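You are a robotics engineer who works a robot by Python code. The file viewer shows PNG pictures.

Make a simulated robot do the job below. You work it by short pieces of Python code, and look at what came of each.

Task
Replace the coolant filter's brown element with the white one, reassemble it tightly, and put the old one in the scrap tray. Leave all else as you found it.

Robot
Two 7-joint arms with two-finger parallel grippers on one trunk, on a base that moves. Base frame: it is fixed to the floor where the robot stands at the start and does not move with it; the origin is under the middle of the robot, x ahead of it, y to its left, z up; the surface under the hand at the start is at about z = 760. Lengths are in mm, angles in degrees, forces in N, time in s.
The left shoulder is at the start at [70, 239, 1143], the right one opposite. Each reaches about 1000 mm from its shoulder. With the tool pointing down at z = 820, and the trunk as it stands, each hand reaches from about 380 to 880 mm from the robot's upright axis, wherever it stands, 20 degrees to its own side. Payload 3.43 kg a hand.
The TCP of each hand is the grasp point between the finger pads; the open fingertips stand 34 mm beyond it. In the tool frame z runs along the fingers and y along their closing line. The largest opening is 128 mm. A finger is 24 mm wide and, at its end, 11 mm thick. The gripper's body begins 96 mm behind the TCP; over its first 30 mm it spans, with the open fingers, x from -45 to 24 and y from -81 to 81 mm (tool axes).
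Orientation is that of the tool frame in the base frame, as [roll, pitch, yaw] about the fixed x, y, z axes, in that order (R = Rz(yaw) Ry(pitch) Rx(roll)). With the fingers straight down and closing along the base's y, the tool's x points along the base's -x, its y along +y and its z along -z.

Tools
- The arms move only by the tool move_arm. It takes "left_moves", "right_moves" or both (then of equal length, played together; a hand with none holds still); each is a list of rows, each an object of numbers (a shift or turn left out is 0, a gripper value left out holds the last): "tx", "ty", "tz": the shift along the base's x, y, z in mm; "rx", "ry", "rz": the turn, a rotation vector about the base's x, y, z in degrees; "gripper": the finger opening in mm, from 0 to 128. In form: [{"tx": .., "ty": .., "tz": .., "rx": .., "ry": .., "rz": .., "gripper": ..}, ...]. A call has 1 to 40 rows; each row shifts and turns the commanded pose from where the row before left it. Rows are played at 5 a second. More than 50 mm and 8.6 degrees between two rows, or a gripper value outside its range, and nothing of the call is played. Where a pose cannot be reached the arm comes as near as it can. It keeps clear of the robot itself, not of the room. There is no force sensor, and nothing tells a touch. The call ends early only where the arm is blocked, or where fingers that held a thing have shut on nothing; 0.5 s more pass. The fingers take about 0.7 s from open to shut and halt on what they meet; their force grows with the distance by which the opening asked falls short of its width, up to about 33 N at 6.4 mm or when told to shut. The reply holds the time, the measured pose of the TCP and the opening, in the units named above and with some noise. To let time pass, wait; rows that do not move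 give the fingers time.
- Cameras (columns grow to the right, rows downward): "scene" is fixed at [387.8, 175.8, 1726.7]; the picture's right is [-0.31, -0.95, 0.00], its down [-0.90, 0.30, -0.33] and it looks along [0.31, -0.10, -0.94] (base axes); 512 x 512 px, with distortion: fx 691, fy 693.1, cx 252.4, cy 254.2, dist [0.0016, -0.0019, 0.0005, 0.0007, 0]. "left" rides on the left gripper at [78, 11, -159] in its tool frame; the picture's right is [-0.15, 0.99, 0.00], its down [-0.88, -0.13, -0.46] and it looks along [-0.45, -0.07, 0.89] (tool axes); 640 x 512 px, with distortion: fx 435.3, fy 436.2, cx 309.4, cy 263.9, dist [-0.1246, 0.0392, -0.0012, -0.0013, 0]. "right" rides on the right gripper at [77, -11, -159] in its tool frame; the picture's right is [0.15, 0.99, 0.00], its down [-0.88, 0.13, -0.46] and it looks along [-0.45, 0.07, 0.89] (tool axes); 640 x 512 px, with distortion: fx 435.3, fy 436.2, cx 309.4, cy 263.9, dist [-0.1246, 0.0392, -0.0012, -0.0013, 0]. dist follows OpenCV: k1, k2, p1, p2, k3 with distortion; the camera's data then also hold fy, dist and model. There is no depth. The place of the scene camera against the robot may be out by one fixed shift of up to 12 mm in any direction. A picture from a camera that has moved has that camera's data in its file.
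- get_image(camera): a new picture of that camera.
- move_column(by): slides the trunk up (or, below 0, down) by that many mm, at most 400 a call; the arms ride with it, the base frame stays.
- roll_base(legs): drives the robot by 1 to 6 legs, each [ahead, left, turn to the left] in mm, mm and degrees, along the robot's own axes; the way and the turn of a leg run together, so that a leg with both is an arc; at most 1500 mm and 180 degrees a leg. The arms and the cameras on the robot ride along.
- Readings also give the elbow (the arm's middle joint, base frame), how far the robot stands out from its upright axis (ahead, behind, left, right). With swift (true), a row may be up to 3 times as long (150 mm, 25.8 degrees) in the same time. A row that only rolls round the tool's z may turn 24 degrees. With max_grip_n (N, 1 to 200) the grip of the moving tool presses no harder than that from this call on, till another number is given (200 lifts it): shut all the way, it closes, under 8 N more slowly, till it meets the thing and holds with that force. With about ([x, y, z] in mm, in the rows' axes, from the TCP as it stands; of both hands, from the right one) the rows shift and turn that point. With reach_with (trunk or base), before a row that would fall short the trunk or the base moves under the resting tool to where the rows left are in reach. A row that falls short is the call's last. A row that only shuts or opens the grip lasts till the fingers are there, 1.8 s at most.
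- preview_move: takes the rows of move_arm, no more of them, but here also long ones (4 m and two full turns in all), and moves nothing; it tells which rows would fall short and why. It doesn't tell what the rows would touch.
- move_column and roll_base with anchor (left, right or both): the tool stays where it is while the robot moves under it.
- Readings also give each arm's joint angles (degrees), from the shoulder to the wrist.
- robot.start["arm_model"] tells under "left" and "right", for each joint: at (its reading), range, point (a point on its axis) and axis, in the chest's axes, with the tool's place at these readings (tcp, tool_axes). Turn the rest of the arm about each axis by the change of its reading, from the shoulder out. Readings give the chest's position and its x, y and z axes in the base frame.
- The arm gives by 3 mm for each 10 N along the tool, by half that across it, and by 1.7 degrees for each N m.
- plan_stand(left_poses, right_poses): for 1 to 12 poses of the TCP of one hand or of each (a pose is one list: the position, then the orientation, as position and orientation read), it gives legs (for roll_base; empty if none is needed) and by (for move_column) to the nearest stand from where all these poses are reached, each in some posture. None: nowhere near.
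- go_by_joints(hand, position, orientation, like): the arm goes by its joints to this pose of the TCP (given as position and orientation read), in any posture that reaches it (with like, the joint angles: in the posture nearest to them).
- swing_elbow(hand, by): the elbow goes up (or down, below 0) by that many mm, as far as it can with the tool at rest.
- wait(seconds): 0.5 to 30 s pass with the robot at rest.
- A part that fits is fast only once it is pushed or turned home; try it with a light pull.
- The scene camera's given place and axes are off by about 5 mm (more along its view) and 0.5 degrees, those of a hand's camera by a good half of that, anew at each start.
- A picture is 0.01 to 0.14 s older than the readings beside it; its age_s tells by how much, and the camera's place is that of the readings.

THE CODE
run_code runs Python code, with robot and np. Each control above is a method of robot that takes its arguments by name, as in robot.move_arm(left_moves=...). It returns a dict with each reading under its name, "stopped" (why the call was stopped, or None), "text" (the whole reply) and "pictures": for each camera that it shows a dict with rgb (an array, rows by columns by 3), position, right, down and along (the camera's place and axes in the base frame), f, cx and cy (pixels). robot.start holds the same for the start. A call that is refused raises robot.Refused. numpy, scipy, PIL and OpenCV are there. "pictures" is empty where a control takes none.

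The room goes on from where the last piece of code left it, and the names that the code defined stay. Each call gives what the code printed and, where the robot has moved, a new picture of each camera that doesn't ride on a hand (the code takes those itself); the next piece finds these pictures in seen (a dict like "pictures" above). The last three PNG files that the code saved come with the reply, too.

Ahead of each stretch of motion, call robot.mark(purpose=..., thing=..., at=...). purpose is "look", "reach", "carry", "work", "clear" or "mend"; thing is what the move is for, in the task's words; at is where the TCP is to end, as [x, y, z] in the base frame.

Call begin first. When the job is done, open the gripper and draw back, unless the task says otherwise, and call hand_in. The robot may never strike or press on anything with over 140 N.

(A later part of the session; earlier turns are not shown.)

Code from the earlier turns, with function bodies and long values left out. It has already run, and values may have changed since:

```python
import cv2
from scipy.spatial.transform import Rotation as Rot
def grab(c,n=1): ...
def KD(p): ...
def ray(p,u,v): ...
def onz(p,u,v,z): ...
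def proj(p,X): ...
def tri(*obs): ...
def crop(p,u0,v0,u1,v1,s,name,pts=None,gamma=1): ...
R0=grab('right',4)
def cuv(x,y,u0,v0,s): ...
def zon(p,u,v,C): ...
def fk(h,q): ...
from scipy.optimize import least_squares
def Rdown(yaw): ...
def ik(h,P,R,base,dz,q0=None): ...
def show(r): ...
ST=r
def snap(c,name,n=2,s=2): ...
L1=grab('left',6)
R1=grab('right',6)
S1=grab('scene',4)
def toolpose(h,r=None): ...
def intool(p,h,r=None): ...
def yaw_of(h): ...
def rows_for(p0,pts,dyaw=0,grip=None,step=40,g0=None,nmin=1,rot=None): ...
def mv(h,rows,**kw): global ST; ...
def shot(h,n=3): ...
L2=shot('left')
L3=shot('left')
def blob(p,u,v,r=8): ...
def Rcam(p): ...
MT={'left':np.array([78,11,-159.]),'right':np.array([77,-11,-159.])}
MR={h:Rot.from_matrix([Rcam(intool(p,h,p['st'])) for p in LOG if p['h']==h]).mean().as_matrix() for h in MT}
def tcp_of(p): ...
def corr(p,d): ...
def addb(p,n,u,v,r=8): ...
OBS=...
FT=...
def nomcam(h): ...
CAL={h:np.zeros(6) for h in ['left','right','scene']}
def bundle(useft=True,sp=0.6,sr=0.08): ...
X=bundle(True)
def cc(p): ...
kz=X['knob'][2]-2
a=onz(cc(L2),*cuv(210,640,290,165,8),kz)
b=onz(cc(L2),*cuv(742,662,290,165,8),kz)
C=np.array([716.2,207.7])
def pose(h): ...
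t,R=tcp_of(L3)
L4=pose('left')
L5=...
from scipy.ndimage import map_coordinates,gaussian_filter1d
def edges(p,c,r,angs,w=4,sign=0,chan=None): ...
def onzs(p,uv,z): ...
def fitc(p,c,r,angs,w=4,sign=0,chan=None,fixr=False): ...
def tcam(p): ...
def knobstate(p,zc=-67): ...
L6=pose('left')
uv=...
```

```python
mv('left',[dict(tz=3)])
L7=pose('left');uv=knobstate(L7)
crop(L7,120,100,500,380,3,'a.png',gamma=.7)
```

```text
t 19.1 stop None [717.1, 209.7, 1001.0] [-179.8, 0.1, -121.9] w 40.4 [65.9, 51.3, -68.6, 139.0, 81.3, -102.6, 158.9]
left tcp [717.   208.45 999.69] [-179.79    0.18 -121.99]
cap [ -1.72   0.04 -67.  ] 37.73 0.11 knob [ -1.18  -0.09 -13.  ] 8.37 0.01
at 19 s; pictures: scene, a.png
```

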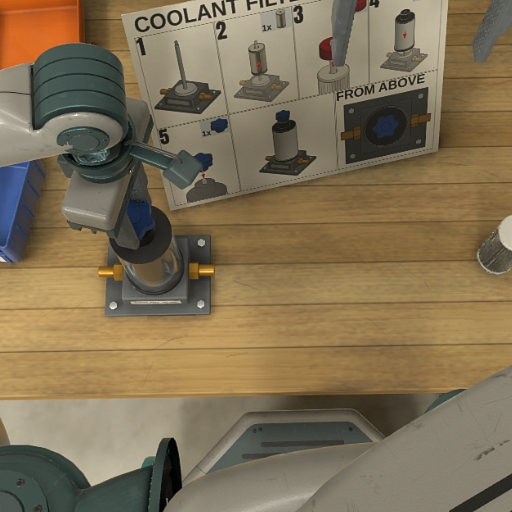

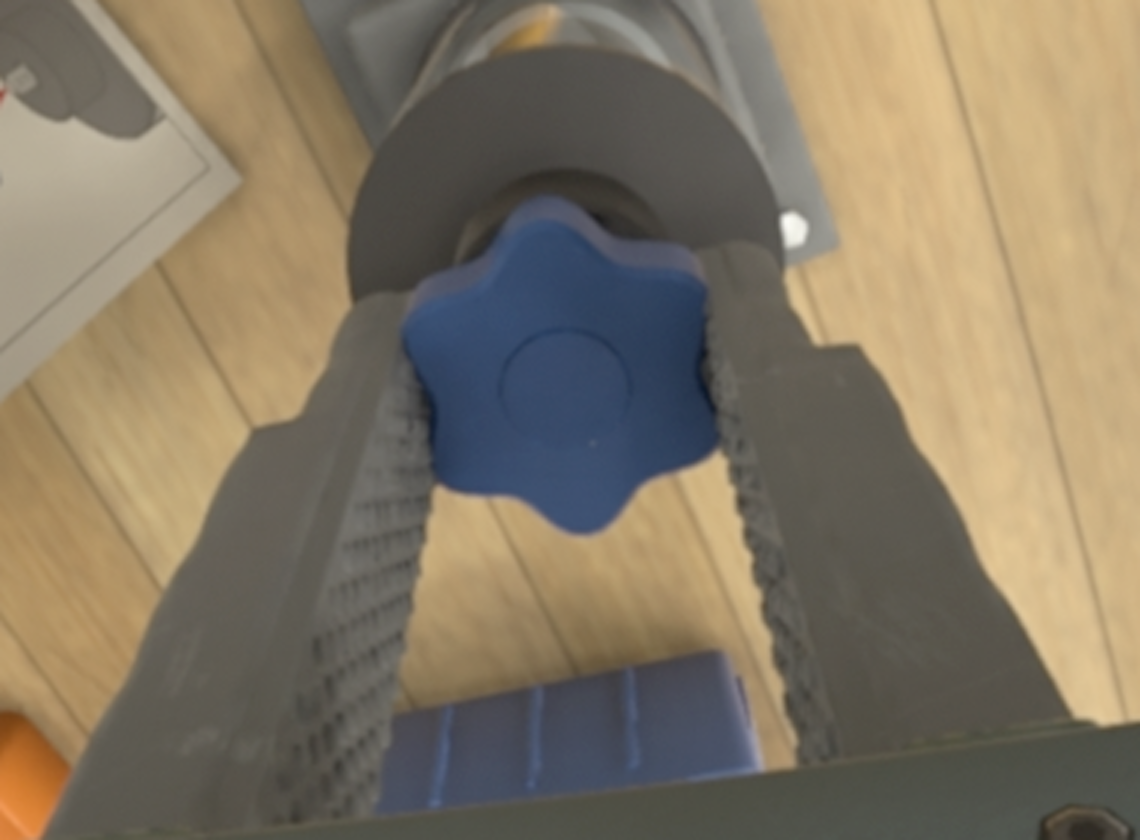

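```python
def wait(s=.5,h='left'):
    global ST
    ST=r=robot.wait(seconds=s); print('t',r['time'],r[h+'_position'],r[h+'_orientation'],'w',r[h+'_gripper_width'],r[h+'_joint angles'])
wait()
L7=pose('left');uv=knobstate(L7)
def jfk(h,st):
    p,R,_=fk(h,st[h+'_joint angles']);A=np.array(st['chest axes']).T
    return A@p+st['chest position']
for p in (L3,L4,L5,L6,L7): print(jfk('left',p['st']),tcp_of(p)[0])
```

```text
t 19.6 [717.1, 209.7, 1001.0] [-179.8, 0.1, -121.9] w 40.4 [65.9, 51.3, -68.6, 139.1, 81.2, -102.6, 159.0]
left tcp [716.91 208.35 999.69] [-179.79    0.18 -121.99]
cap [ -1.73   0.05 -67.  ] 37.7 0.11 knob [ -1.19  -0.07 -13.  ] 8.35 0.02
[ 714.65  208.55 1057.34] [ 716.15  208.92 1055.16]
[ 713.81  207.33 1000.6 ] [715.59 208.16 998.2 ]
[ 713.48  209.19 1001.77] [715.81 207.21 997.67]
[ 712.53  208.82 1000.87] [717.   208.38 999.69]
[ 714.04  208.43 1001.98] [716.91 208.35 999.69]
at 20 s; pictures: scene
```

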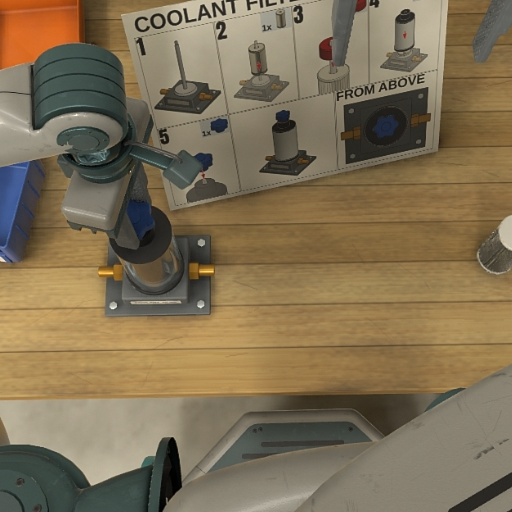

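```python
mv('left',[dict(tz=-3,gripper=62),dict(gripper=62)]+[dict(rz=-300/13)]*13)
L8=pose('left');uv=knobstate(L8)
crop(L8,120,100,500,380,3,'a.png',gamma=.7)
```

```text
t 23.3 stop None [716.8, 209.1, 1001.5] [-180.0, 0.0, -62.3] w 62.5 [75.4, 52.9, -80.4, 138.7, 82.5, -95.2, -140.5]
left tcp [ 716.95  209.3  1001.09] [-179.92    0.13  -62.32]
cap [ -1.13  -0.21 -67.  ] 37.74 0.12 knob [ -1.23  -0.21 -13.  ] 8.3 0.03
at 23 s; pictures: scene, a.png
```

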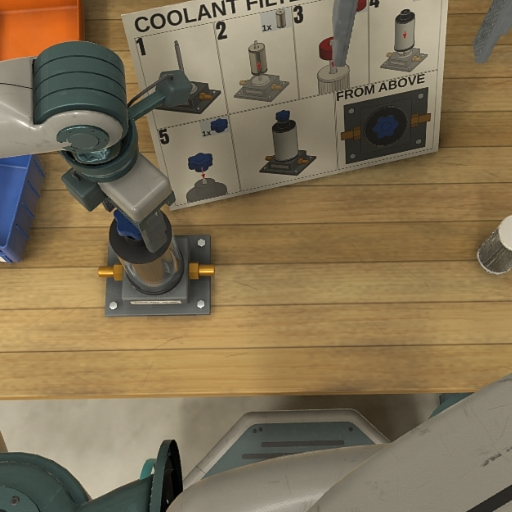

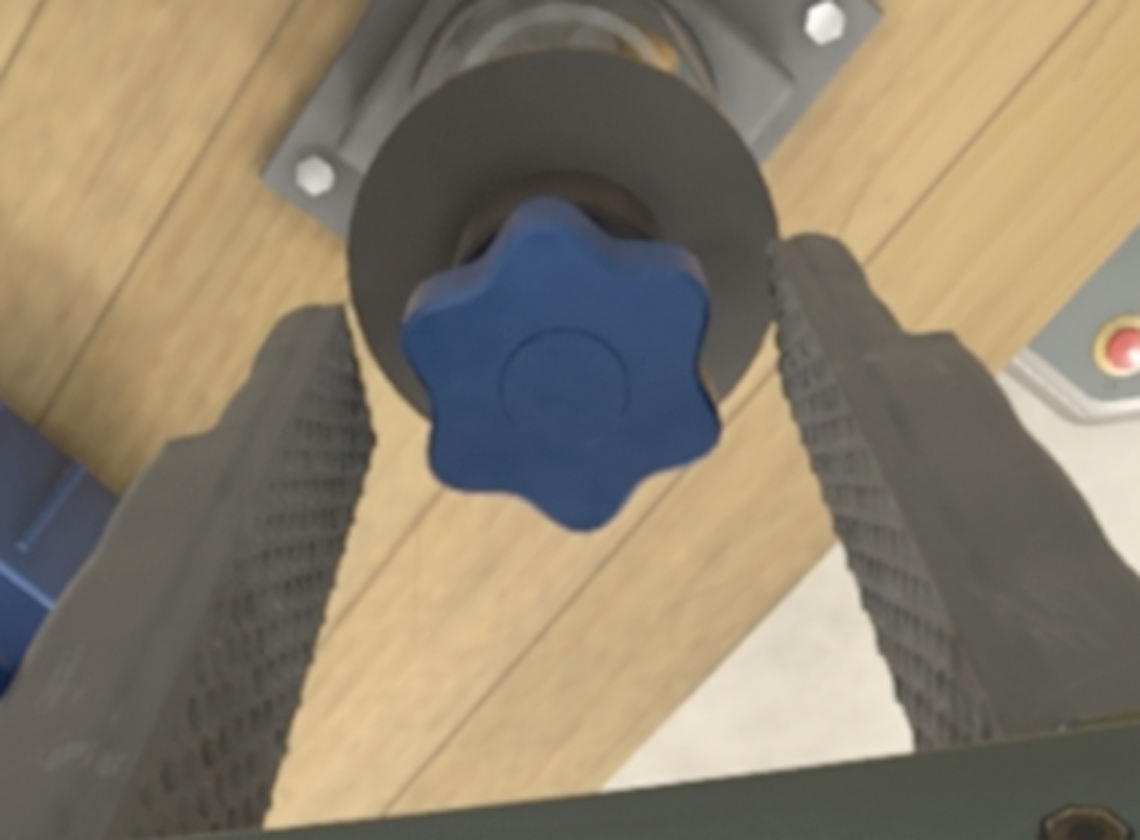

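```python
mv('left',[dict(gripper=0)]+[dict(rz=20,tz=.17)]*11+[dict(rz=20,tz=1.1)]*4+[dict(tz=0)])
L9=pose('left');uv=knobstate(L9)
crop(L9,120,100,500,380,3,'a.png',gamma=.7)
```

```text
t 27.4 stop None [717.2, 208.3, 1002.4] [180.0, 0.1, -121.7] w 40.5 [66.7, 51.4, -69.3, 139.0, 81.8, -102.2, 159.3]
left tcp [ 716.21  208.44 1003.01] [ 179.99    0.08 -121.75]
cap [ -2.06   0.02 -67.  ] 37.27 0.12 knob [ -1.61   0.04 -13.  ] 8.21 0.02
at 27 s; pictures: scene, a.png
```

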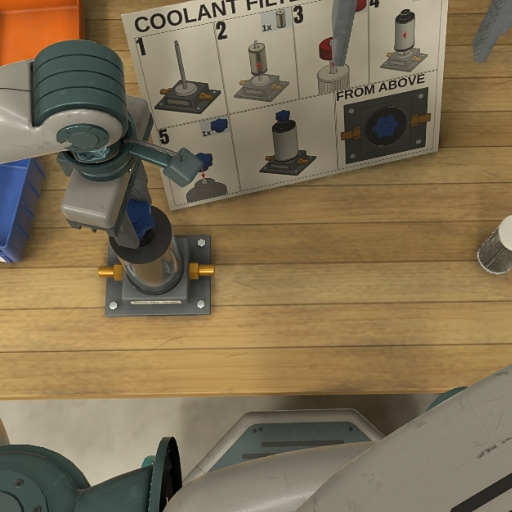

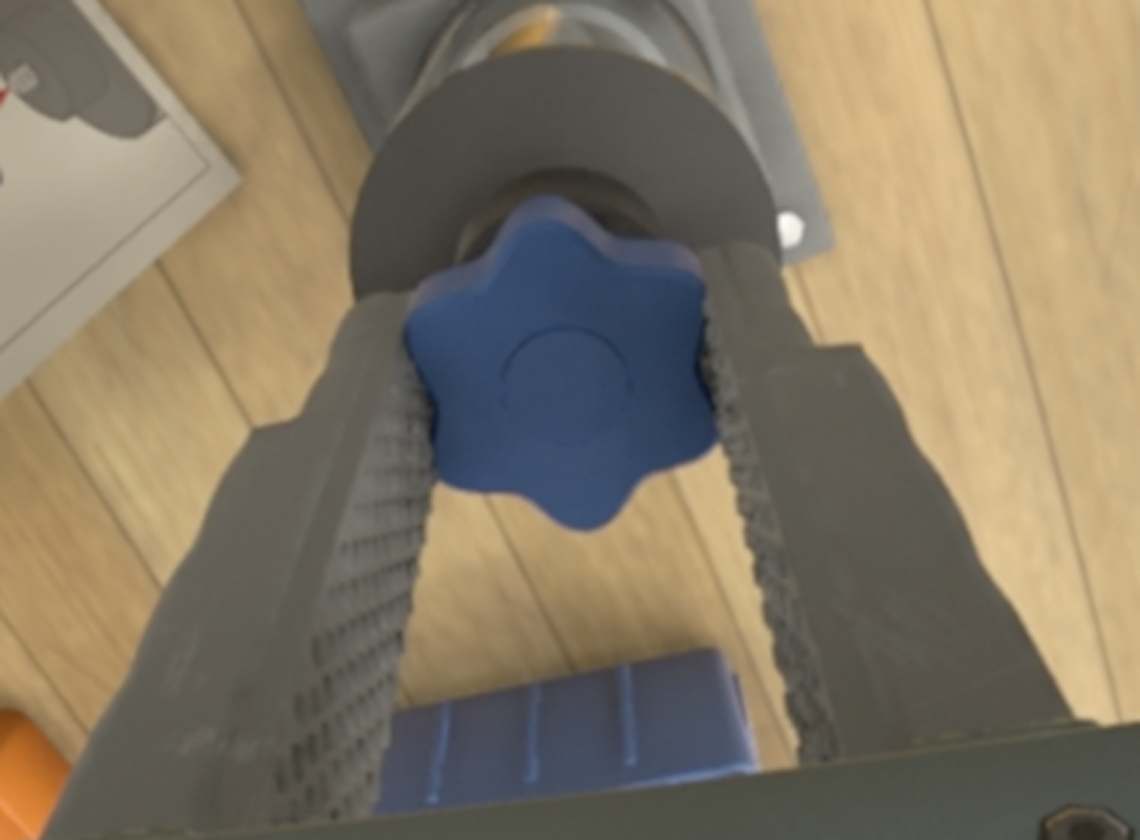

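```python
mv('left',[dict(tz=-4.8,gripper=62),dict(gripper=62)]+[dict(rz=-300/13)]*13+[dict(tz=0)]+[dict(gripper=0)]+[dict(rz=20,tz=.15)]*11+[dict(rz=20,tz=1.1)]*4+[dict(tz=0)])
L10=pose('left');uv=knobstate(L10)
crop(L10,120,100,500,380,3,'a.png',gamma=.7)
```

```text
t 35.1 stop None [716.3, 208.4, 1005.1] [179.9, -0.2, -121.8] w 40.4 [66.4, 51.4, -68.5, 139.0, 82.0, -102.6, 159.2]
left tcp [ 715.84  208.62 1004.9 ] [-179.95   -0.08 -121.68]
cap [ -2.44   0.24 -67.  ] 36.8 0.11 knob [ -1.6    0.07 -13.  ] 8.29 0.02
at 35 s; pictures: scene, a.png
```

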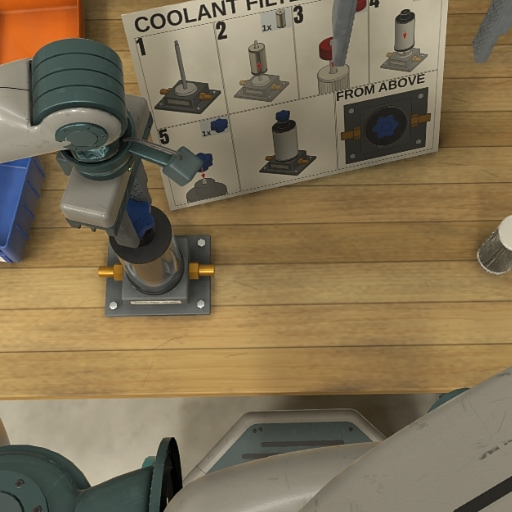

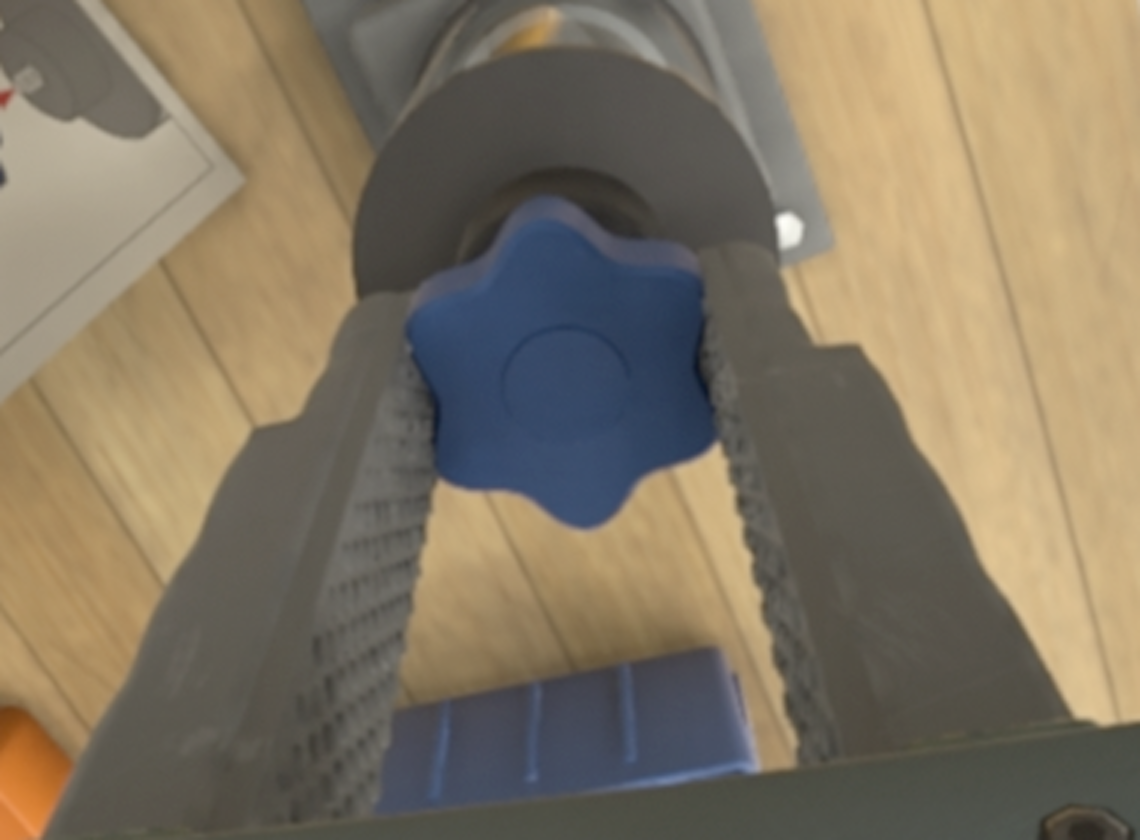

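```python
mv('left',[dict(tz=-6,gripper=62),dict(gripper=62)]+[dict(rz=-300/13)]*13+[dict(tz=0)]+[dict(gripper=0)]+[dict(rz=20,tz=.12)]*11+[dict(rz=20,tz=1.1)]*4+[dict(tz=0)])
L11=pose('left');uv=knobstate(L11)
crop(L11,120,100,500,380,3,'a.png',gamma=.7)
```

```text
t 42.9 stop None [716.4, 208.7, 1004.8] [179.9, -0.1, -121.9] w 40.5 [66.8, 51.5, -68.9, 139.0, 82.2, -102.3, 159.1]
left tcp [ 716.08  208.85 1004.62] [ 179.99   -0.05 -121.84]
cap [ -2.77   0.11 -67.  ] 36.76 0.13 knob [ -1.45   0.   -13.  ] 8.27 0.02
at 43 s; pictures: scene, a.png
```

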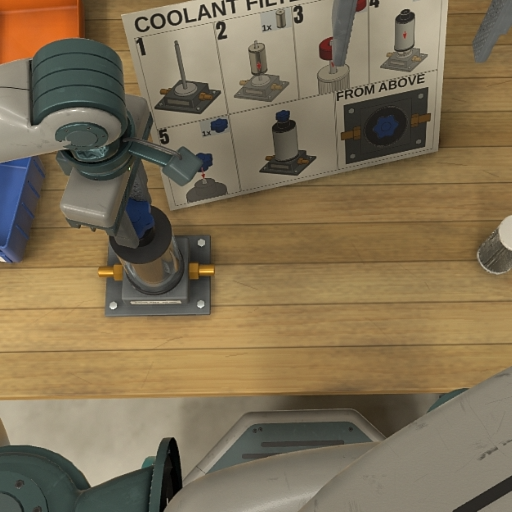

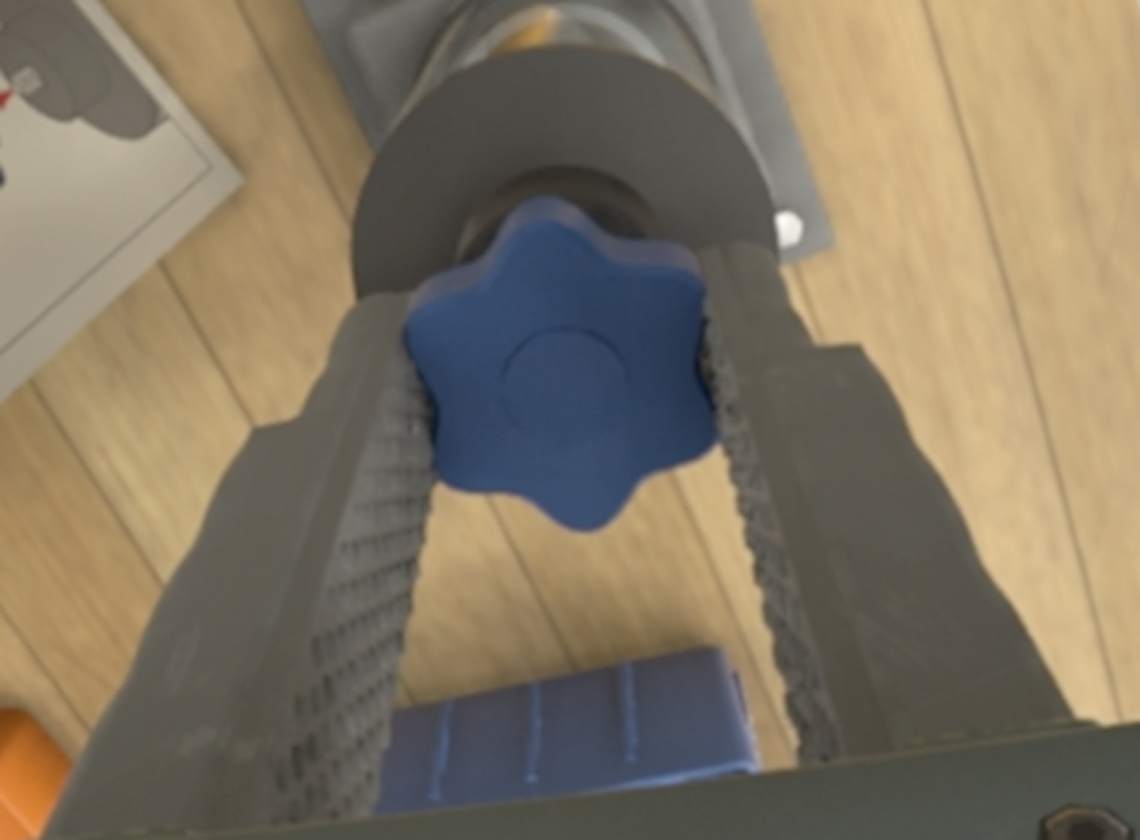

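```python
def bluearea(p):
    a=p['rgb'][150:300,240:380].astype(float); b=a[:,:,2]-a[:,:,0]
    m=cv2.resize(b,None,fx=4,fy=4,interpolation=cv2.INTER_CUBIC)>8
    ys,xs=np.nonzero(m); return m.sum()/16,(ys.max()-ys.min())/4,(xs.max()-xs.min())/4
for p in (L4,L5,L6,L7,L8,L9,L10,L11):
    A,hh,ww=bluearea(p); c,r,uv,e=fitc(tcam(p),[0,0,-67],38.5,np.arange(110,251,3),6)
    dk=165*(np.sqrt(bluearea(L6)[0]/A)-1); dc=219*(38.22/r-1)
    print(round(A),hh,ww,'knob lower in hand',round(dk,2),'hand up',round(dc,2),'rise',round(dc-dk,2),tcp_of(p)[0][2].round(1),jfk('left',p['st'])[2].round(1),p['st']['chest position'])
```

```text
8283 112.5 106.75 knob lower in hand 0.64 hand up -0.11 rise -0.75 998.2 1000.6 [259.6, 105.5, 1278.3]
8361 112.5 106.25 knob lower in hand -0.13 hand up 0.26 rise 0.38 997.7 1001.8 [258.8, 107.7, 1279.2]
8348 112.25 106.5 knob lower in hand 0.0 hand up 2.81 rise 2.81 999.7 1000.9 [257.6, 106.8, 1277.3]
8360 112.25 106.5 knob lower in hand -0.12 hand up 2.99 rise 3.11 999.7 1002.0 [260.2, 107.0, 1278.1]
8200 111.0 106.75 knob lower in hand 1.47 hand up 2.79 rise 1.32 1001.1 1004.8 [258.8, 106.8, 1280.7]
8172 111.25 105.75 knob lower in hand 1.76 hand up 5.56 rise 3.8 1003.0 1003.7 [259.8, 107.0, 1278.5]
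8008 110.5 105.0 knob lower in hand 3.46 hand up 8.45 rise 4.99 1004.9 1006.4 [259.4, 106.8, 1279.0]
8132 111.0 105.75 knob lower in hand 2.17 hand up 8.68 rise 6.5 1004.6 1006.3 [259.4, 106.9, 1278.5]
at 43 s; pictures: none, as the robot has not moved
```

```python
def rise(p):
    A,hh,ww=bluearea(p); c,r,uv,e=fitc(tcam(p),[-2,0,-67],37,np.arange(110,251,3),6)
    dk=165*(np.sqrt(bluearea(L6)[0]/A)-1); dc=219*(38.22/r-1)
    print('knob lower in hand',round(dk,2),'hand up',round(dc,2),'rise',round(dc-dk,2),c)
mv('left',[dict(tz=-5.2,gripper=62),dict(gripper=62)]+[dict(rz=-300/13)]*13+[dict(tz=0)]+[dict(gripper=0)])
L12a=pose('left');rise(L12a)
mv('left',[dict(rz=20,tz=.12)]*11+[dict(rz=20,tz=1.4)]*4+[dict(tz=0)])
L12=pose('left');rise(L12)
crop(L12,120,100,500,380,3,'a.png',gamma=.7)
```

```text
t 47.3 stop None [716.9, 208.5, 1004.1] [180.0, 0.1, -62.0] w 40.3 [76.2, 52.9, -81.0, 138.8, 82.7, -95.0, -140.2]
left tcp [ 716.17  208.14 1002.33] [-179.88    0.08  -62.14]
knob lower in hand 1.13 hand up 5.67 rise 4.54 [ -1.78   0.22 -67.  ]
t 51.0 stop None [716.0, 209.4, 1010.7] [-179.9, 0.0, -122.3] w 40.3 [68.3, 51.6, -69.7, 139.1, 83.1, -101.8, 159.0]
left tcp [ 714.27  207.95 1010.38] [-179.91   -0.03 -122.43]
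knob lower in hand 2.13 hand up 13.4 rise 11.27 [ -3.53  -0.35 -67.  ]
at 51 s; pictures: scene, a.png
```

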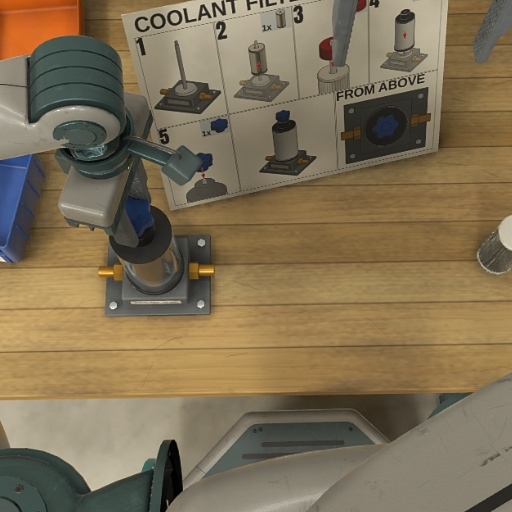

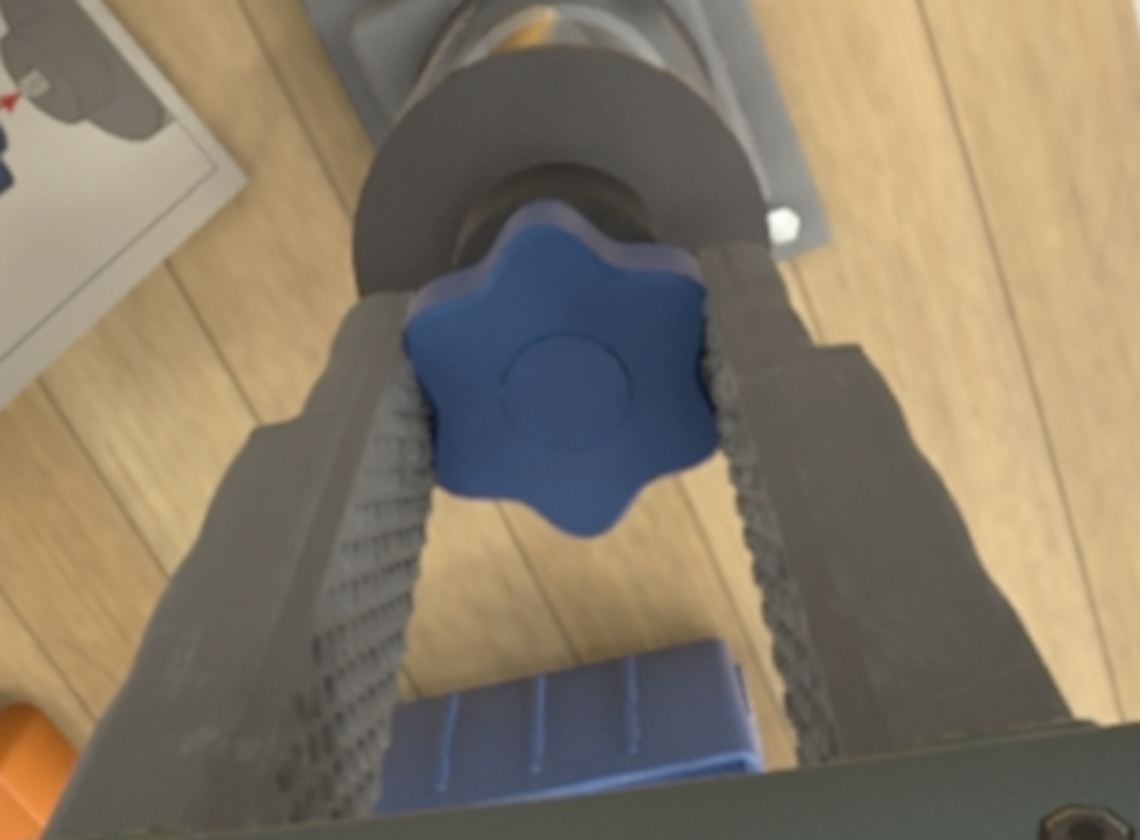

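```python
from scipy.interpolate import PchipInterpolator
CMD={'left':np.array([716.2,207.7,1011.0]),'right':np.array([730.8,-105.9,1169.2])}
YAW={'left':58.,'right':-16.9}
def path(h,pts,yaw=None,grip=None,step=35,rad=25,yaw_from=0.,yaw_to=1.,slow=True,grip_at=0):
    P_=[CMD[h].copy()]+[np.array(p,float) for p in pts];Q=[P_[0]]
    for a,b,c in zip(P_,P_[1:],P_[2:]):
        r=min(rad,np.linalg.norm(b-a)/2,np.linalg.norm(c-b)/2)
        u=b+(a-b)/np.linalg.norm(a-b)*r;v=b+(c-b)/np.linalg.norm(c-b)*r
        Q+=[(1-t)**2*u+2*t*(1-t)*b+t*t*v for t in np.linspace(0,1,9)]
    Q=np.array(Q+[P_[-1]]);s=np.r_[0,np.cumsum(np.linalg.norm(np.diff(Q,axis=0),axis=1))]
    dy=0 if yaw is None else yaw-YAW[h]
    n=int(max(1,np.ceil(s[-1]/step),np.ceil(abs(dy)/8.3/(yaw_to-yaw_from))))
    w=np.r_[.5,np.ones(n-1),.5] if (slow and n>1) else np.ones(n);f=np.r_[0,np.cumsum(w)]/w.sum()
    X=np.stack([np.interp(f*s[-1],s,Q[:,i]) for i in range(3)],1);Y=dy*np.clip((f-yaw_from)/(yaw_to-yaw_from),0,1)
    rows=[dict(tx=float(d[0]),ty=float(d[1]),tz=float(d[2]),rz=float(y)) for d,y in zip(np.diff(X,axis=0),np.diff(Y))]
    if grip is not None: rows[grip_at]['gripper']=grip
    return rows
def book(h,rows):
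    for w in rows:
        CMD[h]+=[w.get('tx',0),w.get('ty',0),w.get('tz',0)];YAW[h]+=w.get('rz',0)
def run(h,rows,**kw):
    r=mv(h,rows,**kw);book(h,rows);print('  cmd',CMD[h],round(YAW[h],1))
    if r['stopped']: print(r['text']); raise RuntimeError(r['stopped'])
    return r
robot.mark(purpose='carry',thing='blue knob to the bench',at=[705,400,805])
rows=path('left',[[716.2,207.7,1055],[708,350,1030],[705,400,850]],step=35)
run('left',rows[:4]);L13=pose('left');S2=grab('scene',3)
crop(L13,0,0,640,400,2,'a.png',gamma=.7);crop(S2,0,120,240,330,5,'b.png',gamma=.7)
```

```text
t 52.6 stop None [711.2, 287.4, 1041.1] [180.0, -0.1, -122.3] w 40.3 [72.9, 66.2, -69.8, 143.0, 89.3, -98.0, 150.2]
  cmd [ 711.63  287.09 1041.05] 58.0
left tcp [ 710.02  287.53 1040.26] [-179.98   -0.11 -122.36]
at 53 s; pictures: scene, a.png, b.png
```

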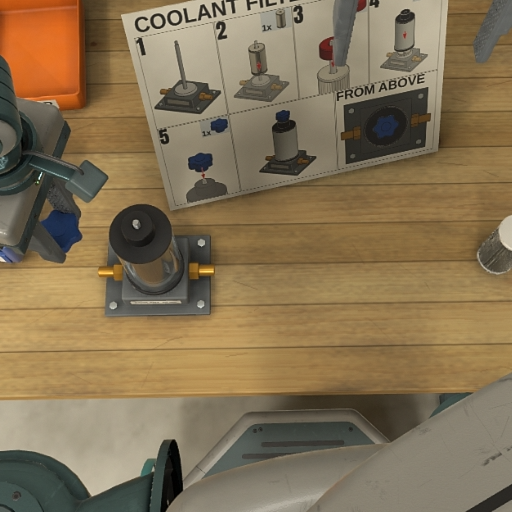

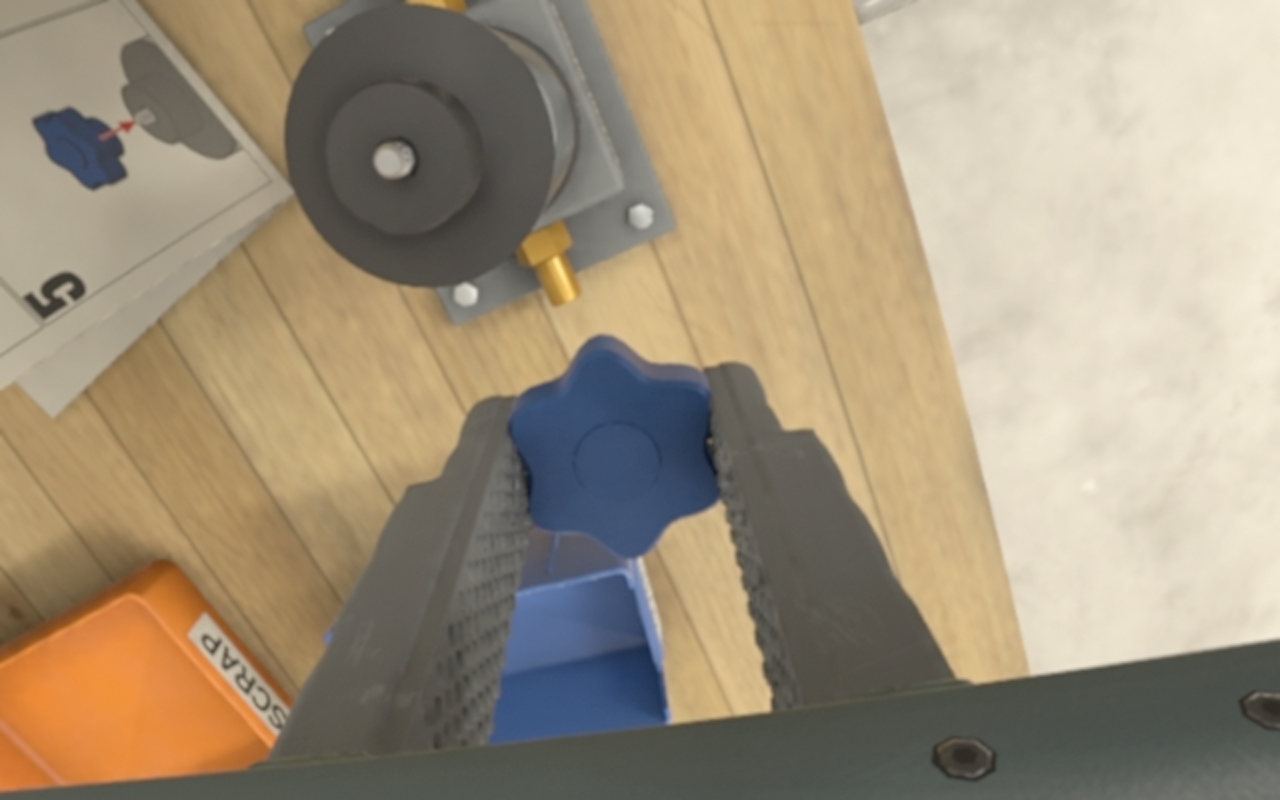

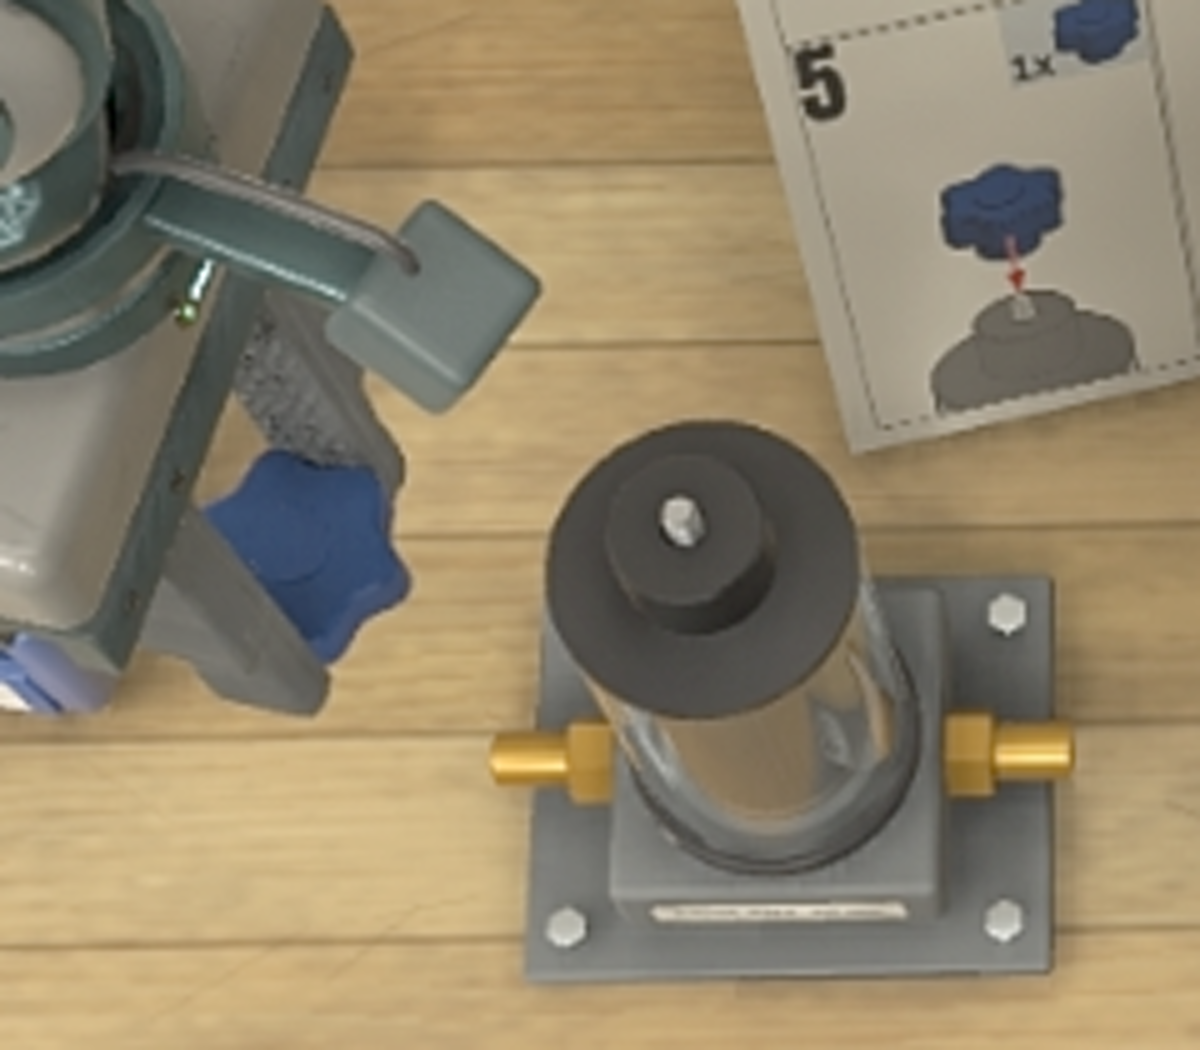

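```python
S2['h']='scene'
for n,xy in dict(cap=(703,568),boss=(686,530),tip=(679,511),base=(768,735)).items(): print(n,zon(cc(S2),*cuv(*xy,0,120,5),C))
addb(L13,'tl',232.5,147,9);addb(L13,'bl',320,107.5,9)
addb(L4,'tl',*cuv(300,104,120,100,3),10);addb(L4,'br',*cuv(835,94,120,100,3),10)
X=bundle()
for z in (950,955): print(fitc(cc(L13),[716,208,z],18,np.arange(0,360,6),4)[:2],fitc(cc(S2),[716,208,z],18,np.arange(0,360,6),2)[:2])
print(fitc(cc(L13),[716,208,931],38,np.arange(0,360,6),4)[:2],fitc(cc(S2),[716,208,931],38,np.arange(0,360,6),2)[:2])
print('bin front',onz(cc(L1),368,116,800),onz(cc(L1),435,118,800),onz(cc(L1),456,129,850))
crop(L13,135,0,300,150,7,'a.png',gamma=.7)
print(robot.preview_move(left_moves=rows[4:]+[dict(tz=-45)])['text'])
```

```text
cap [716.19 207.76 930.3 ]
boss [716.18 207.92 955.68]
tip [716.2  207.67 967.51]
base [716.01 209.42 801.71]
left [ 0.35  4.12  9.78 -0.15  0.11  0.15]
right [-1.76  0.77  1.2   0.08 -0.12  0.06]
scene [ 3.93  1.79  6.98  0.04 -0.03 -0.  ]
bl [690.43 281.16 768.28] [0.49 0.48 2.07]
br [653.43 162.6  769.01] [0.53 0.53 1.92]
knob [716.29 207.86 984.92] [0.4  0.44 1.34]
sh [807.63 163.58 763.21] [0.92 0.84 3.12]
tl [778.64 253.62 769.55] [0.51 0.48 2.34]
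tr [741.3  134.4  769.81] [0.62 0.67 2.24]
white [ 588.47 -267.9   857.21] [1.12 1.2  2.37]
ft [-0.57  0.7  -0.43] chi2 27.156978235514064 dof 63
(array([718.23, 208.52, 950.  ]), np.float64(19.039356354969584)) (array([719.33, 209.14, 950.  ]), np.float64(18.905199141236764))
(array([717.08, 209.04, 955.  ]), np.float64(18.661737434105035)) (array([717.11, 208.98, 955.  ]), np.float64(18.84913806675277))
(array([716.51, 208.79, 931.  ]), np.float64(38.39530606993747)) (array([716.02, 207.87, 931.  ]), np.float64(38.90276557038086))
bin front [793.43 396.3  800.  ] [828.27 467.54 800.  ] [835.92 475.12 850.  ]
every row is in reach
at 53 s; pictures: scene, a.png
```

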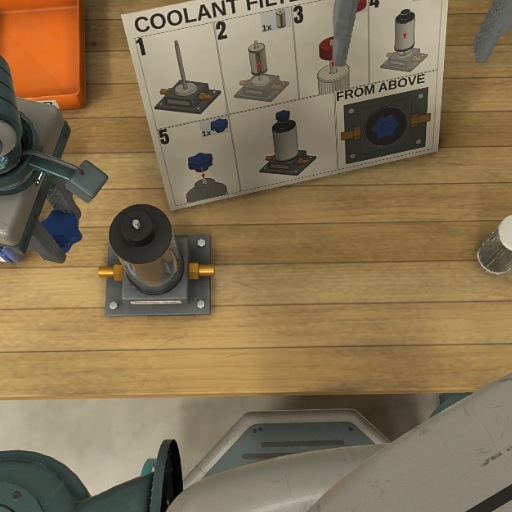

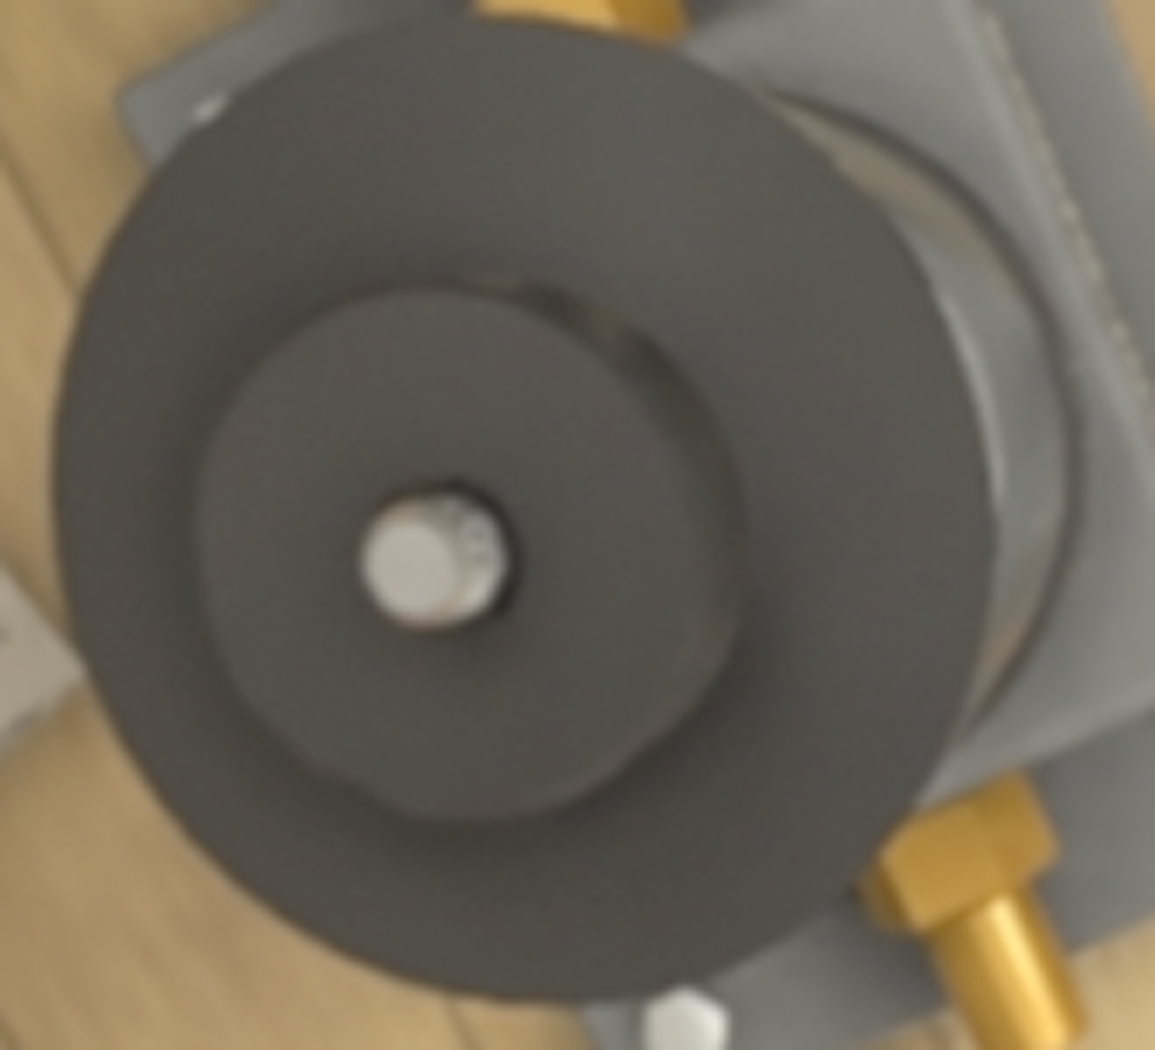

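```python
run('left',path('left',[[708,350,1020],[705,400,900],[705,400,816]],step=35,rad=50)+[dict(tz=-7),dict(tz=-5),dict(tz=-3),dict(tz=0)])
L14=pose('left');print(bluearea(L14),bluearea(L12))
crop(L14,0,0,640,400,2,'a.png',gamma=.7)
```

```text
t 55.5 stop None [705.1, 400.1, 799.9] [-179.9, -0.1, -122.3] w 40.3 [45.7, 77.3, -86.8, 127.9, 55.5, -65.5, 132.6]
  cmd [705. 400. 801.] 58.0
left tcp [705.12 400.43 799.73] [-179.99   -0.13 -122.31]
(np.float64(8062.9375), np.float64(110.5), np.float64(107.0)) (np.float64(8135.875), np.float64(111.75), np.float64(105.75))
at 55 s; pictures: scene, a.png
```

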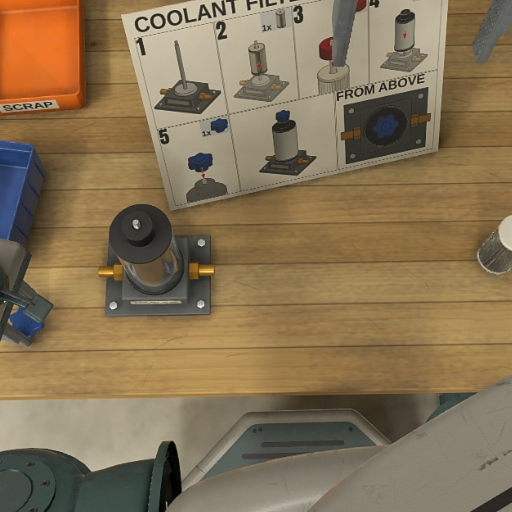

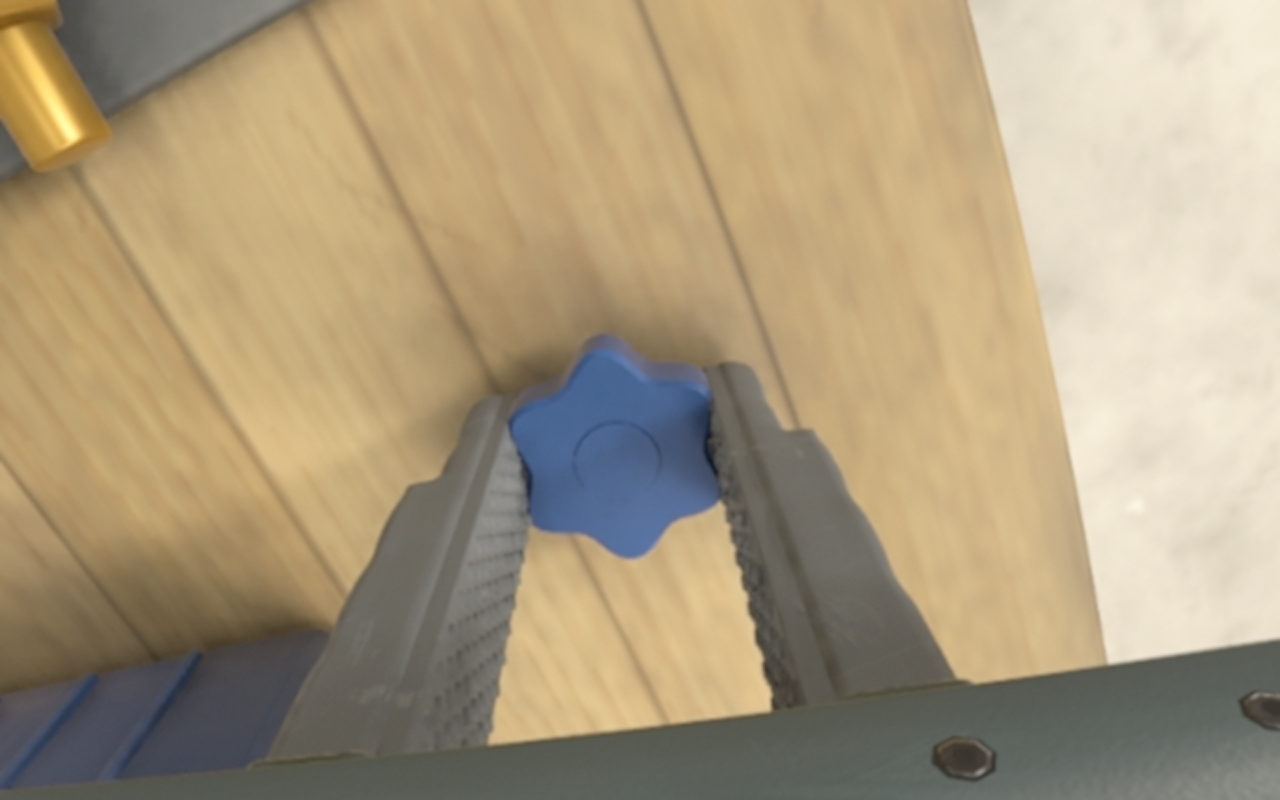

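```python
def ortho(p,x0,x1,y0,y1,z,res=1.):
    xs,ys=np.meshgrid(np.arange(x0,x1,res),np.arange(y0,y1,res),indexing='ij')
    uv=proj(p,np.stack([xs.ravel(),ys.ravel(),np.full(xs.size,z)],1)).astype(np.float32).reshape(*xs.shape,2)
    return cv2.remap(p['rgb'],uv[...,0],uv[...,1],cv2.INTER_LINEAR)
def hp(a):
    g=a.astype(np.float32).mean(2); return cv2.GaussianBlur(g,(0,0),1)-cv2.GaussianBlur(g,(0,0),5)
def sweep(p,q,box,zs):
    return [(z,round(float(np.corrcoef(hp(ortho(p,*box,z)).ravel(),hp(ortho(q,*box,z)).ravel())[0,1]),2)) for z in zs]
for q in (L13,L1,S1): print(sweep(cc(L14),cc(q),(600,740,315,365),range(744,772,2)))
n_=np.array([.954,-.2999,0])
for z in (752,756,760): print(z,[round(onz(cc(L14),u/2,v/2,z)@n_,1) for u,v in [(640,0),(797,425),(305,10),(500,390),(78,170),(335,590),(0,460),(150,655)]],[round(onz(cc(S1),u/2,v/2,z)@n_,1) for u,v in [(0,705),(0,620),(0,538),(100,461)]])
```

```text
[(744, -0.01), (746, -0.0), (748, 0.01), (750, 0.02), (752, 0.04), (754, 0.06), (756, 0.07), (758, 0.09), (760, 0.1), (762, 0.11), (764, 0.11), (766, 0.11), (768, 0.1), (770, 0.08)]
[(744, 0.0), (746, 0.01), (748, 0.01), (750, 0.02), (752, 0.04), (754, 0.04), (756, 0.05), (758, 0.06), (760, 0.07), (762, 0.07), (764, 0.07), (766, 0.06), (768, 0.06), (770, 0.04)]
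[(744, 0.13), (746, 0.15), (748, 0.16), (750, 0.17), (752, 0.16), (754, 0.15), (756, 0.13), (758, 0.11), (760, 0.09), (762, 0.06), (764, 0.04), (766, 0.03), (768, 0.03), (770, 0.03)]
752 [np.float64(513.3), np.float64(513.7), np.float64(577.0), np.float64(576.5), np.float64(640.6), np.float64(643.2), np.float64(705.9), np.float64(706.1)] [np.float64(512.4), np.float64(574.1), np.float64(636.2), np.float64(695.7)]
756 [np.float64(513.5), np.float64(513.9), np.float64(575.9), np.float64(575.5), np.float64(638.3), np.float64(640.8), np.float64(702.3), np.float64(702.5)] [np.float64(511.5), np.float64(573.0), np.float64(634.8), np.float64(694.1)]
760 [np.float64(513.8), np.float64(514.1), np.float64(574.9), np.float64(574.4), np.float64(636.0), np.float64(638.5), np.float64(698.7), np.float64(698.9)] [np.float64(510.7), np.float64(572.0), np.float64(633.5), np.float64(692.5)]
at 55 s; pictures: none, as the robot has not moved
```

```python
run('left',[dict(tz=-3),dict(tz=0)])
L15=pose('left')
def shift(p,q,box):
    u0,v0,u1,v1=box
    a=p['rgb'][v0:v1,u0:u1].mean(2).astype(np.float32);b=q['rgb'][v0:v1,u0:u1].mean(2).astype(np.float32)
    cc_,W=cv2.findTransformECC(a,b,np.eye(2,3,dtype=np.float32),cv2.MOTION_TRANSLATION,(3,100,1e-6),None,3); return W[:,2],round(cc_,3)
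print(shift(L14,L15,(0,0,90,110)),shift(L14,L15,(470,20,560,200)),shift(L14,L15,(275,165,345,280)))
```

```text
t 55.9 stop None [704.2, 400.9, 799.7] [-179.9, -0.1, -122.2] w 40.3 [45.5, 77.2, -86.8, 127.8, 55.3, -65.5, 132.7]
  cmd [705. 400. 798.] 58.0
left tcp [703.43 400.43 799.31] [-179.92   -0.01 -122.28]
(array([-2.01,  0.85], dtype=float32), 0.999) (array([ 0.16, -0.04], dtype=float32), 0.993) (array([-0.14,  0.02], dtype=float32), 0.995)
at 56 s; pictures: scene
```

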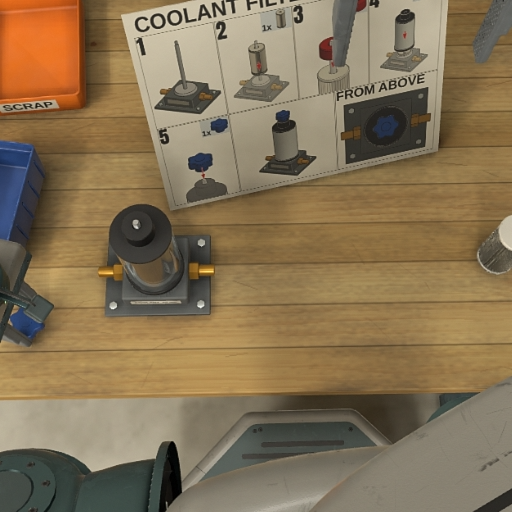

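```python
def run2(lr,rr,**kw):
    global ST
    n=max(len(lr),len(rr));lr=lr+[dict(tz=0)]*(n-len(lr));rr=rr+[dict(tz=0)]*(n-len(rr))
    ST=r=robot.move_arm(left_moves=lr,right_moves=rr,**kw);book('left',lr);book('right',rr)
    for h in ('left','right'): print('t',r['time'],h,r[h+'_position'],r[h+'_orientation'],'w',r[h+'_gripper_width'],r[h+'_joint angles'],'cmd',CMD[h],round(YAW[h],1))
    if r['stopped']: print(r['text']); raise RuntimeError(r['stopped'])
robot.mark(purpose='clear',thing='blue knob',at=[705,400,850])
run('left',[dict(tz=1.5,gripper=46),dict(gripper=66),dict(tz=15),dict(tz=35)])
L16=pose('left')
robot.mark(purpose='reach',thing='bowl of the coolant filter',at=[716,208,969])
run2(path('left',[[725,455,960]],yaw=0,step=25),path('right',[[720,150,1085],[716.2,208,1030]],grip=70,step=35,rad=60))
R2=pose('right');L17=pose('left')
crop(R2,0,0,640,400,2,'a.png',gamma=.7);crop(L17,0,0,640,400,2,'b.png',gamma=.7)
```

```text
t 57.4 stop None [706.1, 400.5, 846.8] [-179.9, -0.1, -122.3] w 66.3 [48.7, 80.4, -83.6, 132.7, 60.4, -70.1, 131.9]
  cmd [705.  400.  849.5] 58.0
left tcp [702.69 399.46 848.26] [-179.9    -0.12 -122.26]
t 60.2 left [724.4, 454.8, 958.1] [-179.9, -0.1, 179.8] w 66.3 [57.8, 92.2, -74.7, 134.2, 78.8, -77.1, 60.2] cmd [725. 455. 960.] 0.0
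t 60.2 right [717.2, 209.9, 1029.1] [-179.7, -0.2, 163.1] w 70.2 [87.4, -14.3, -89.5, 92.5, -92.4, 91.4, -73.1] cmd [ 716.2  208.  1030. ] -16.9
right tcp [ 715.39  208.11 1026.58] [-179.7    -0.34  163.02]
left tcp [725.48 455.75 959.08] [-179.9   -0.1  179.8]
at 60 s; pictures: scene, a.png, b.png
```

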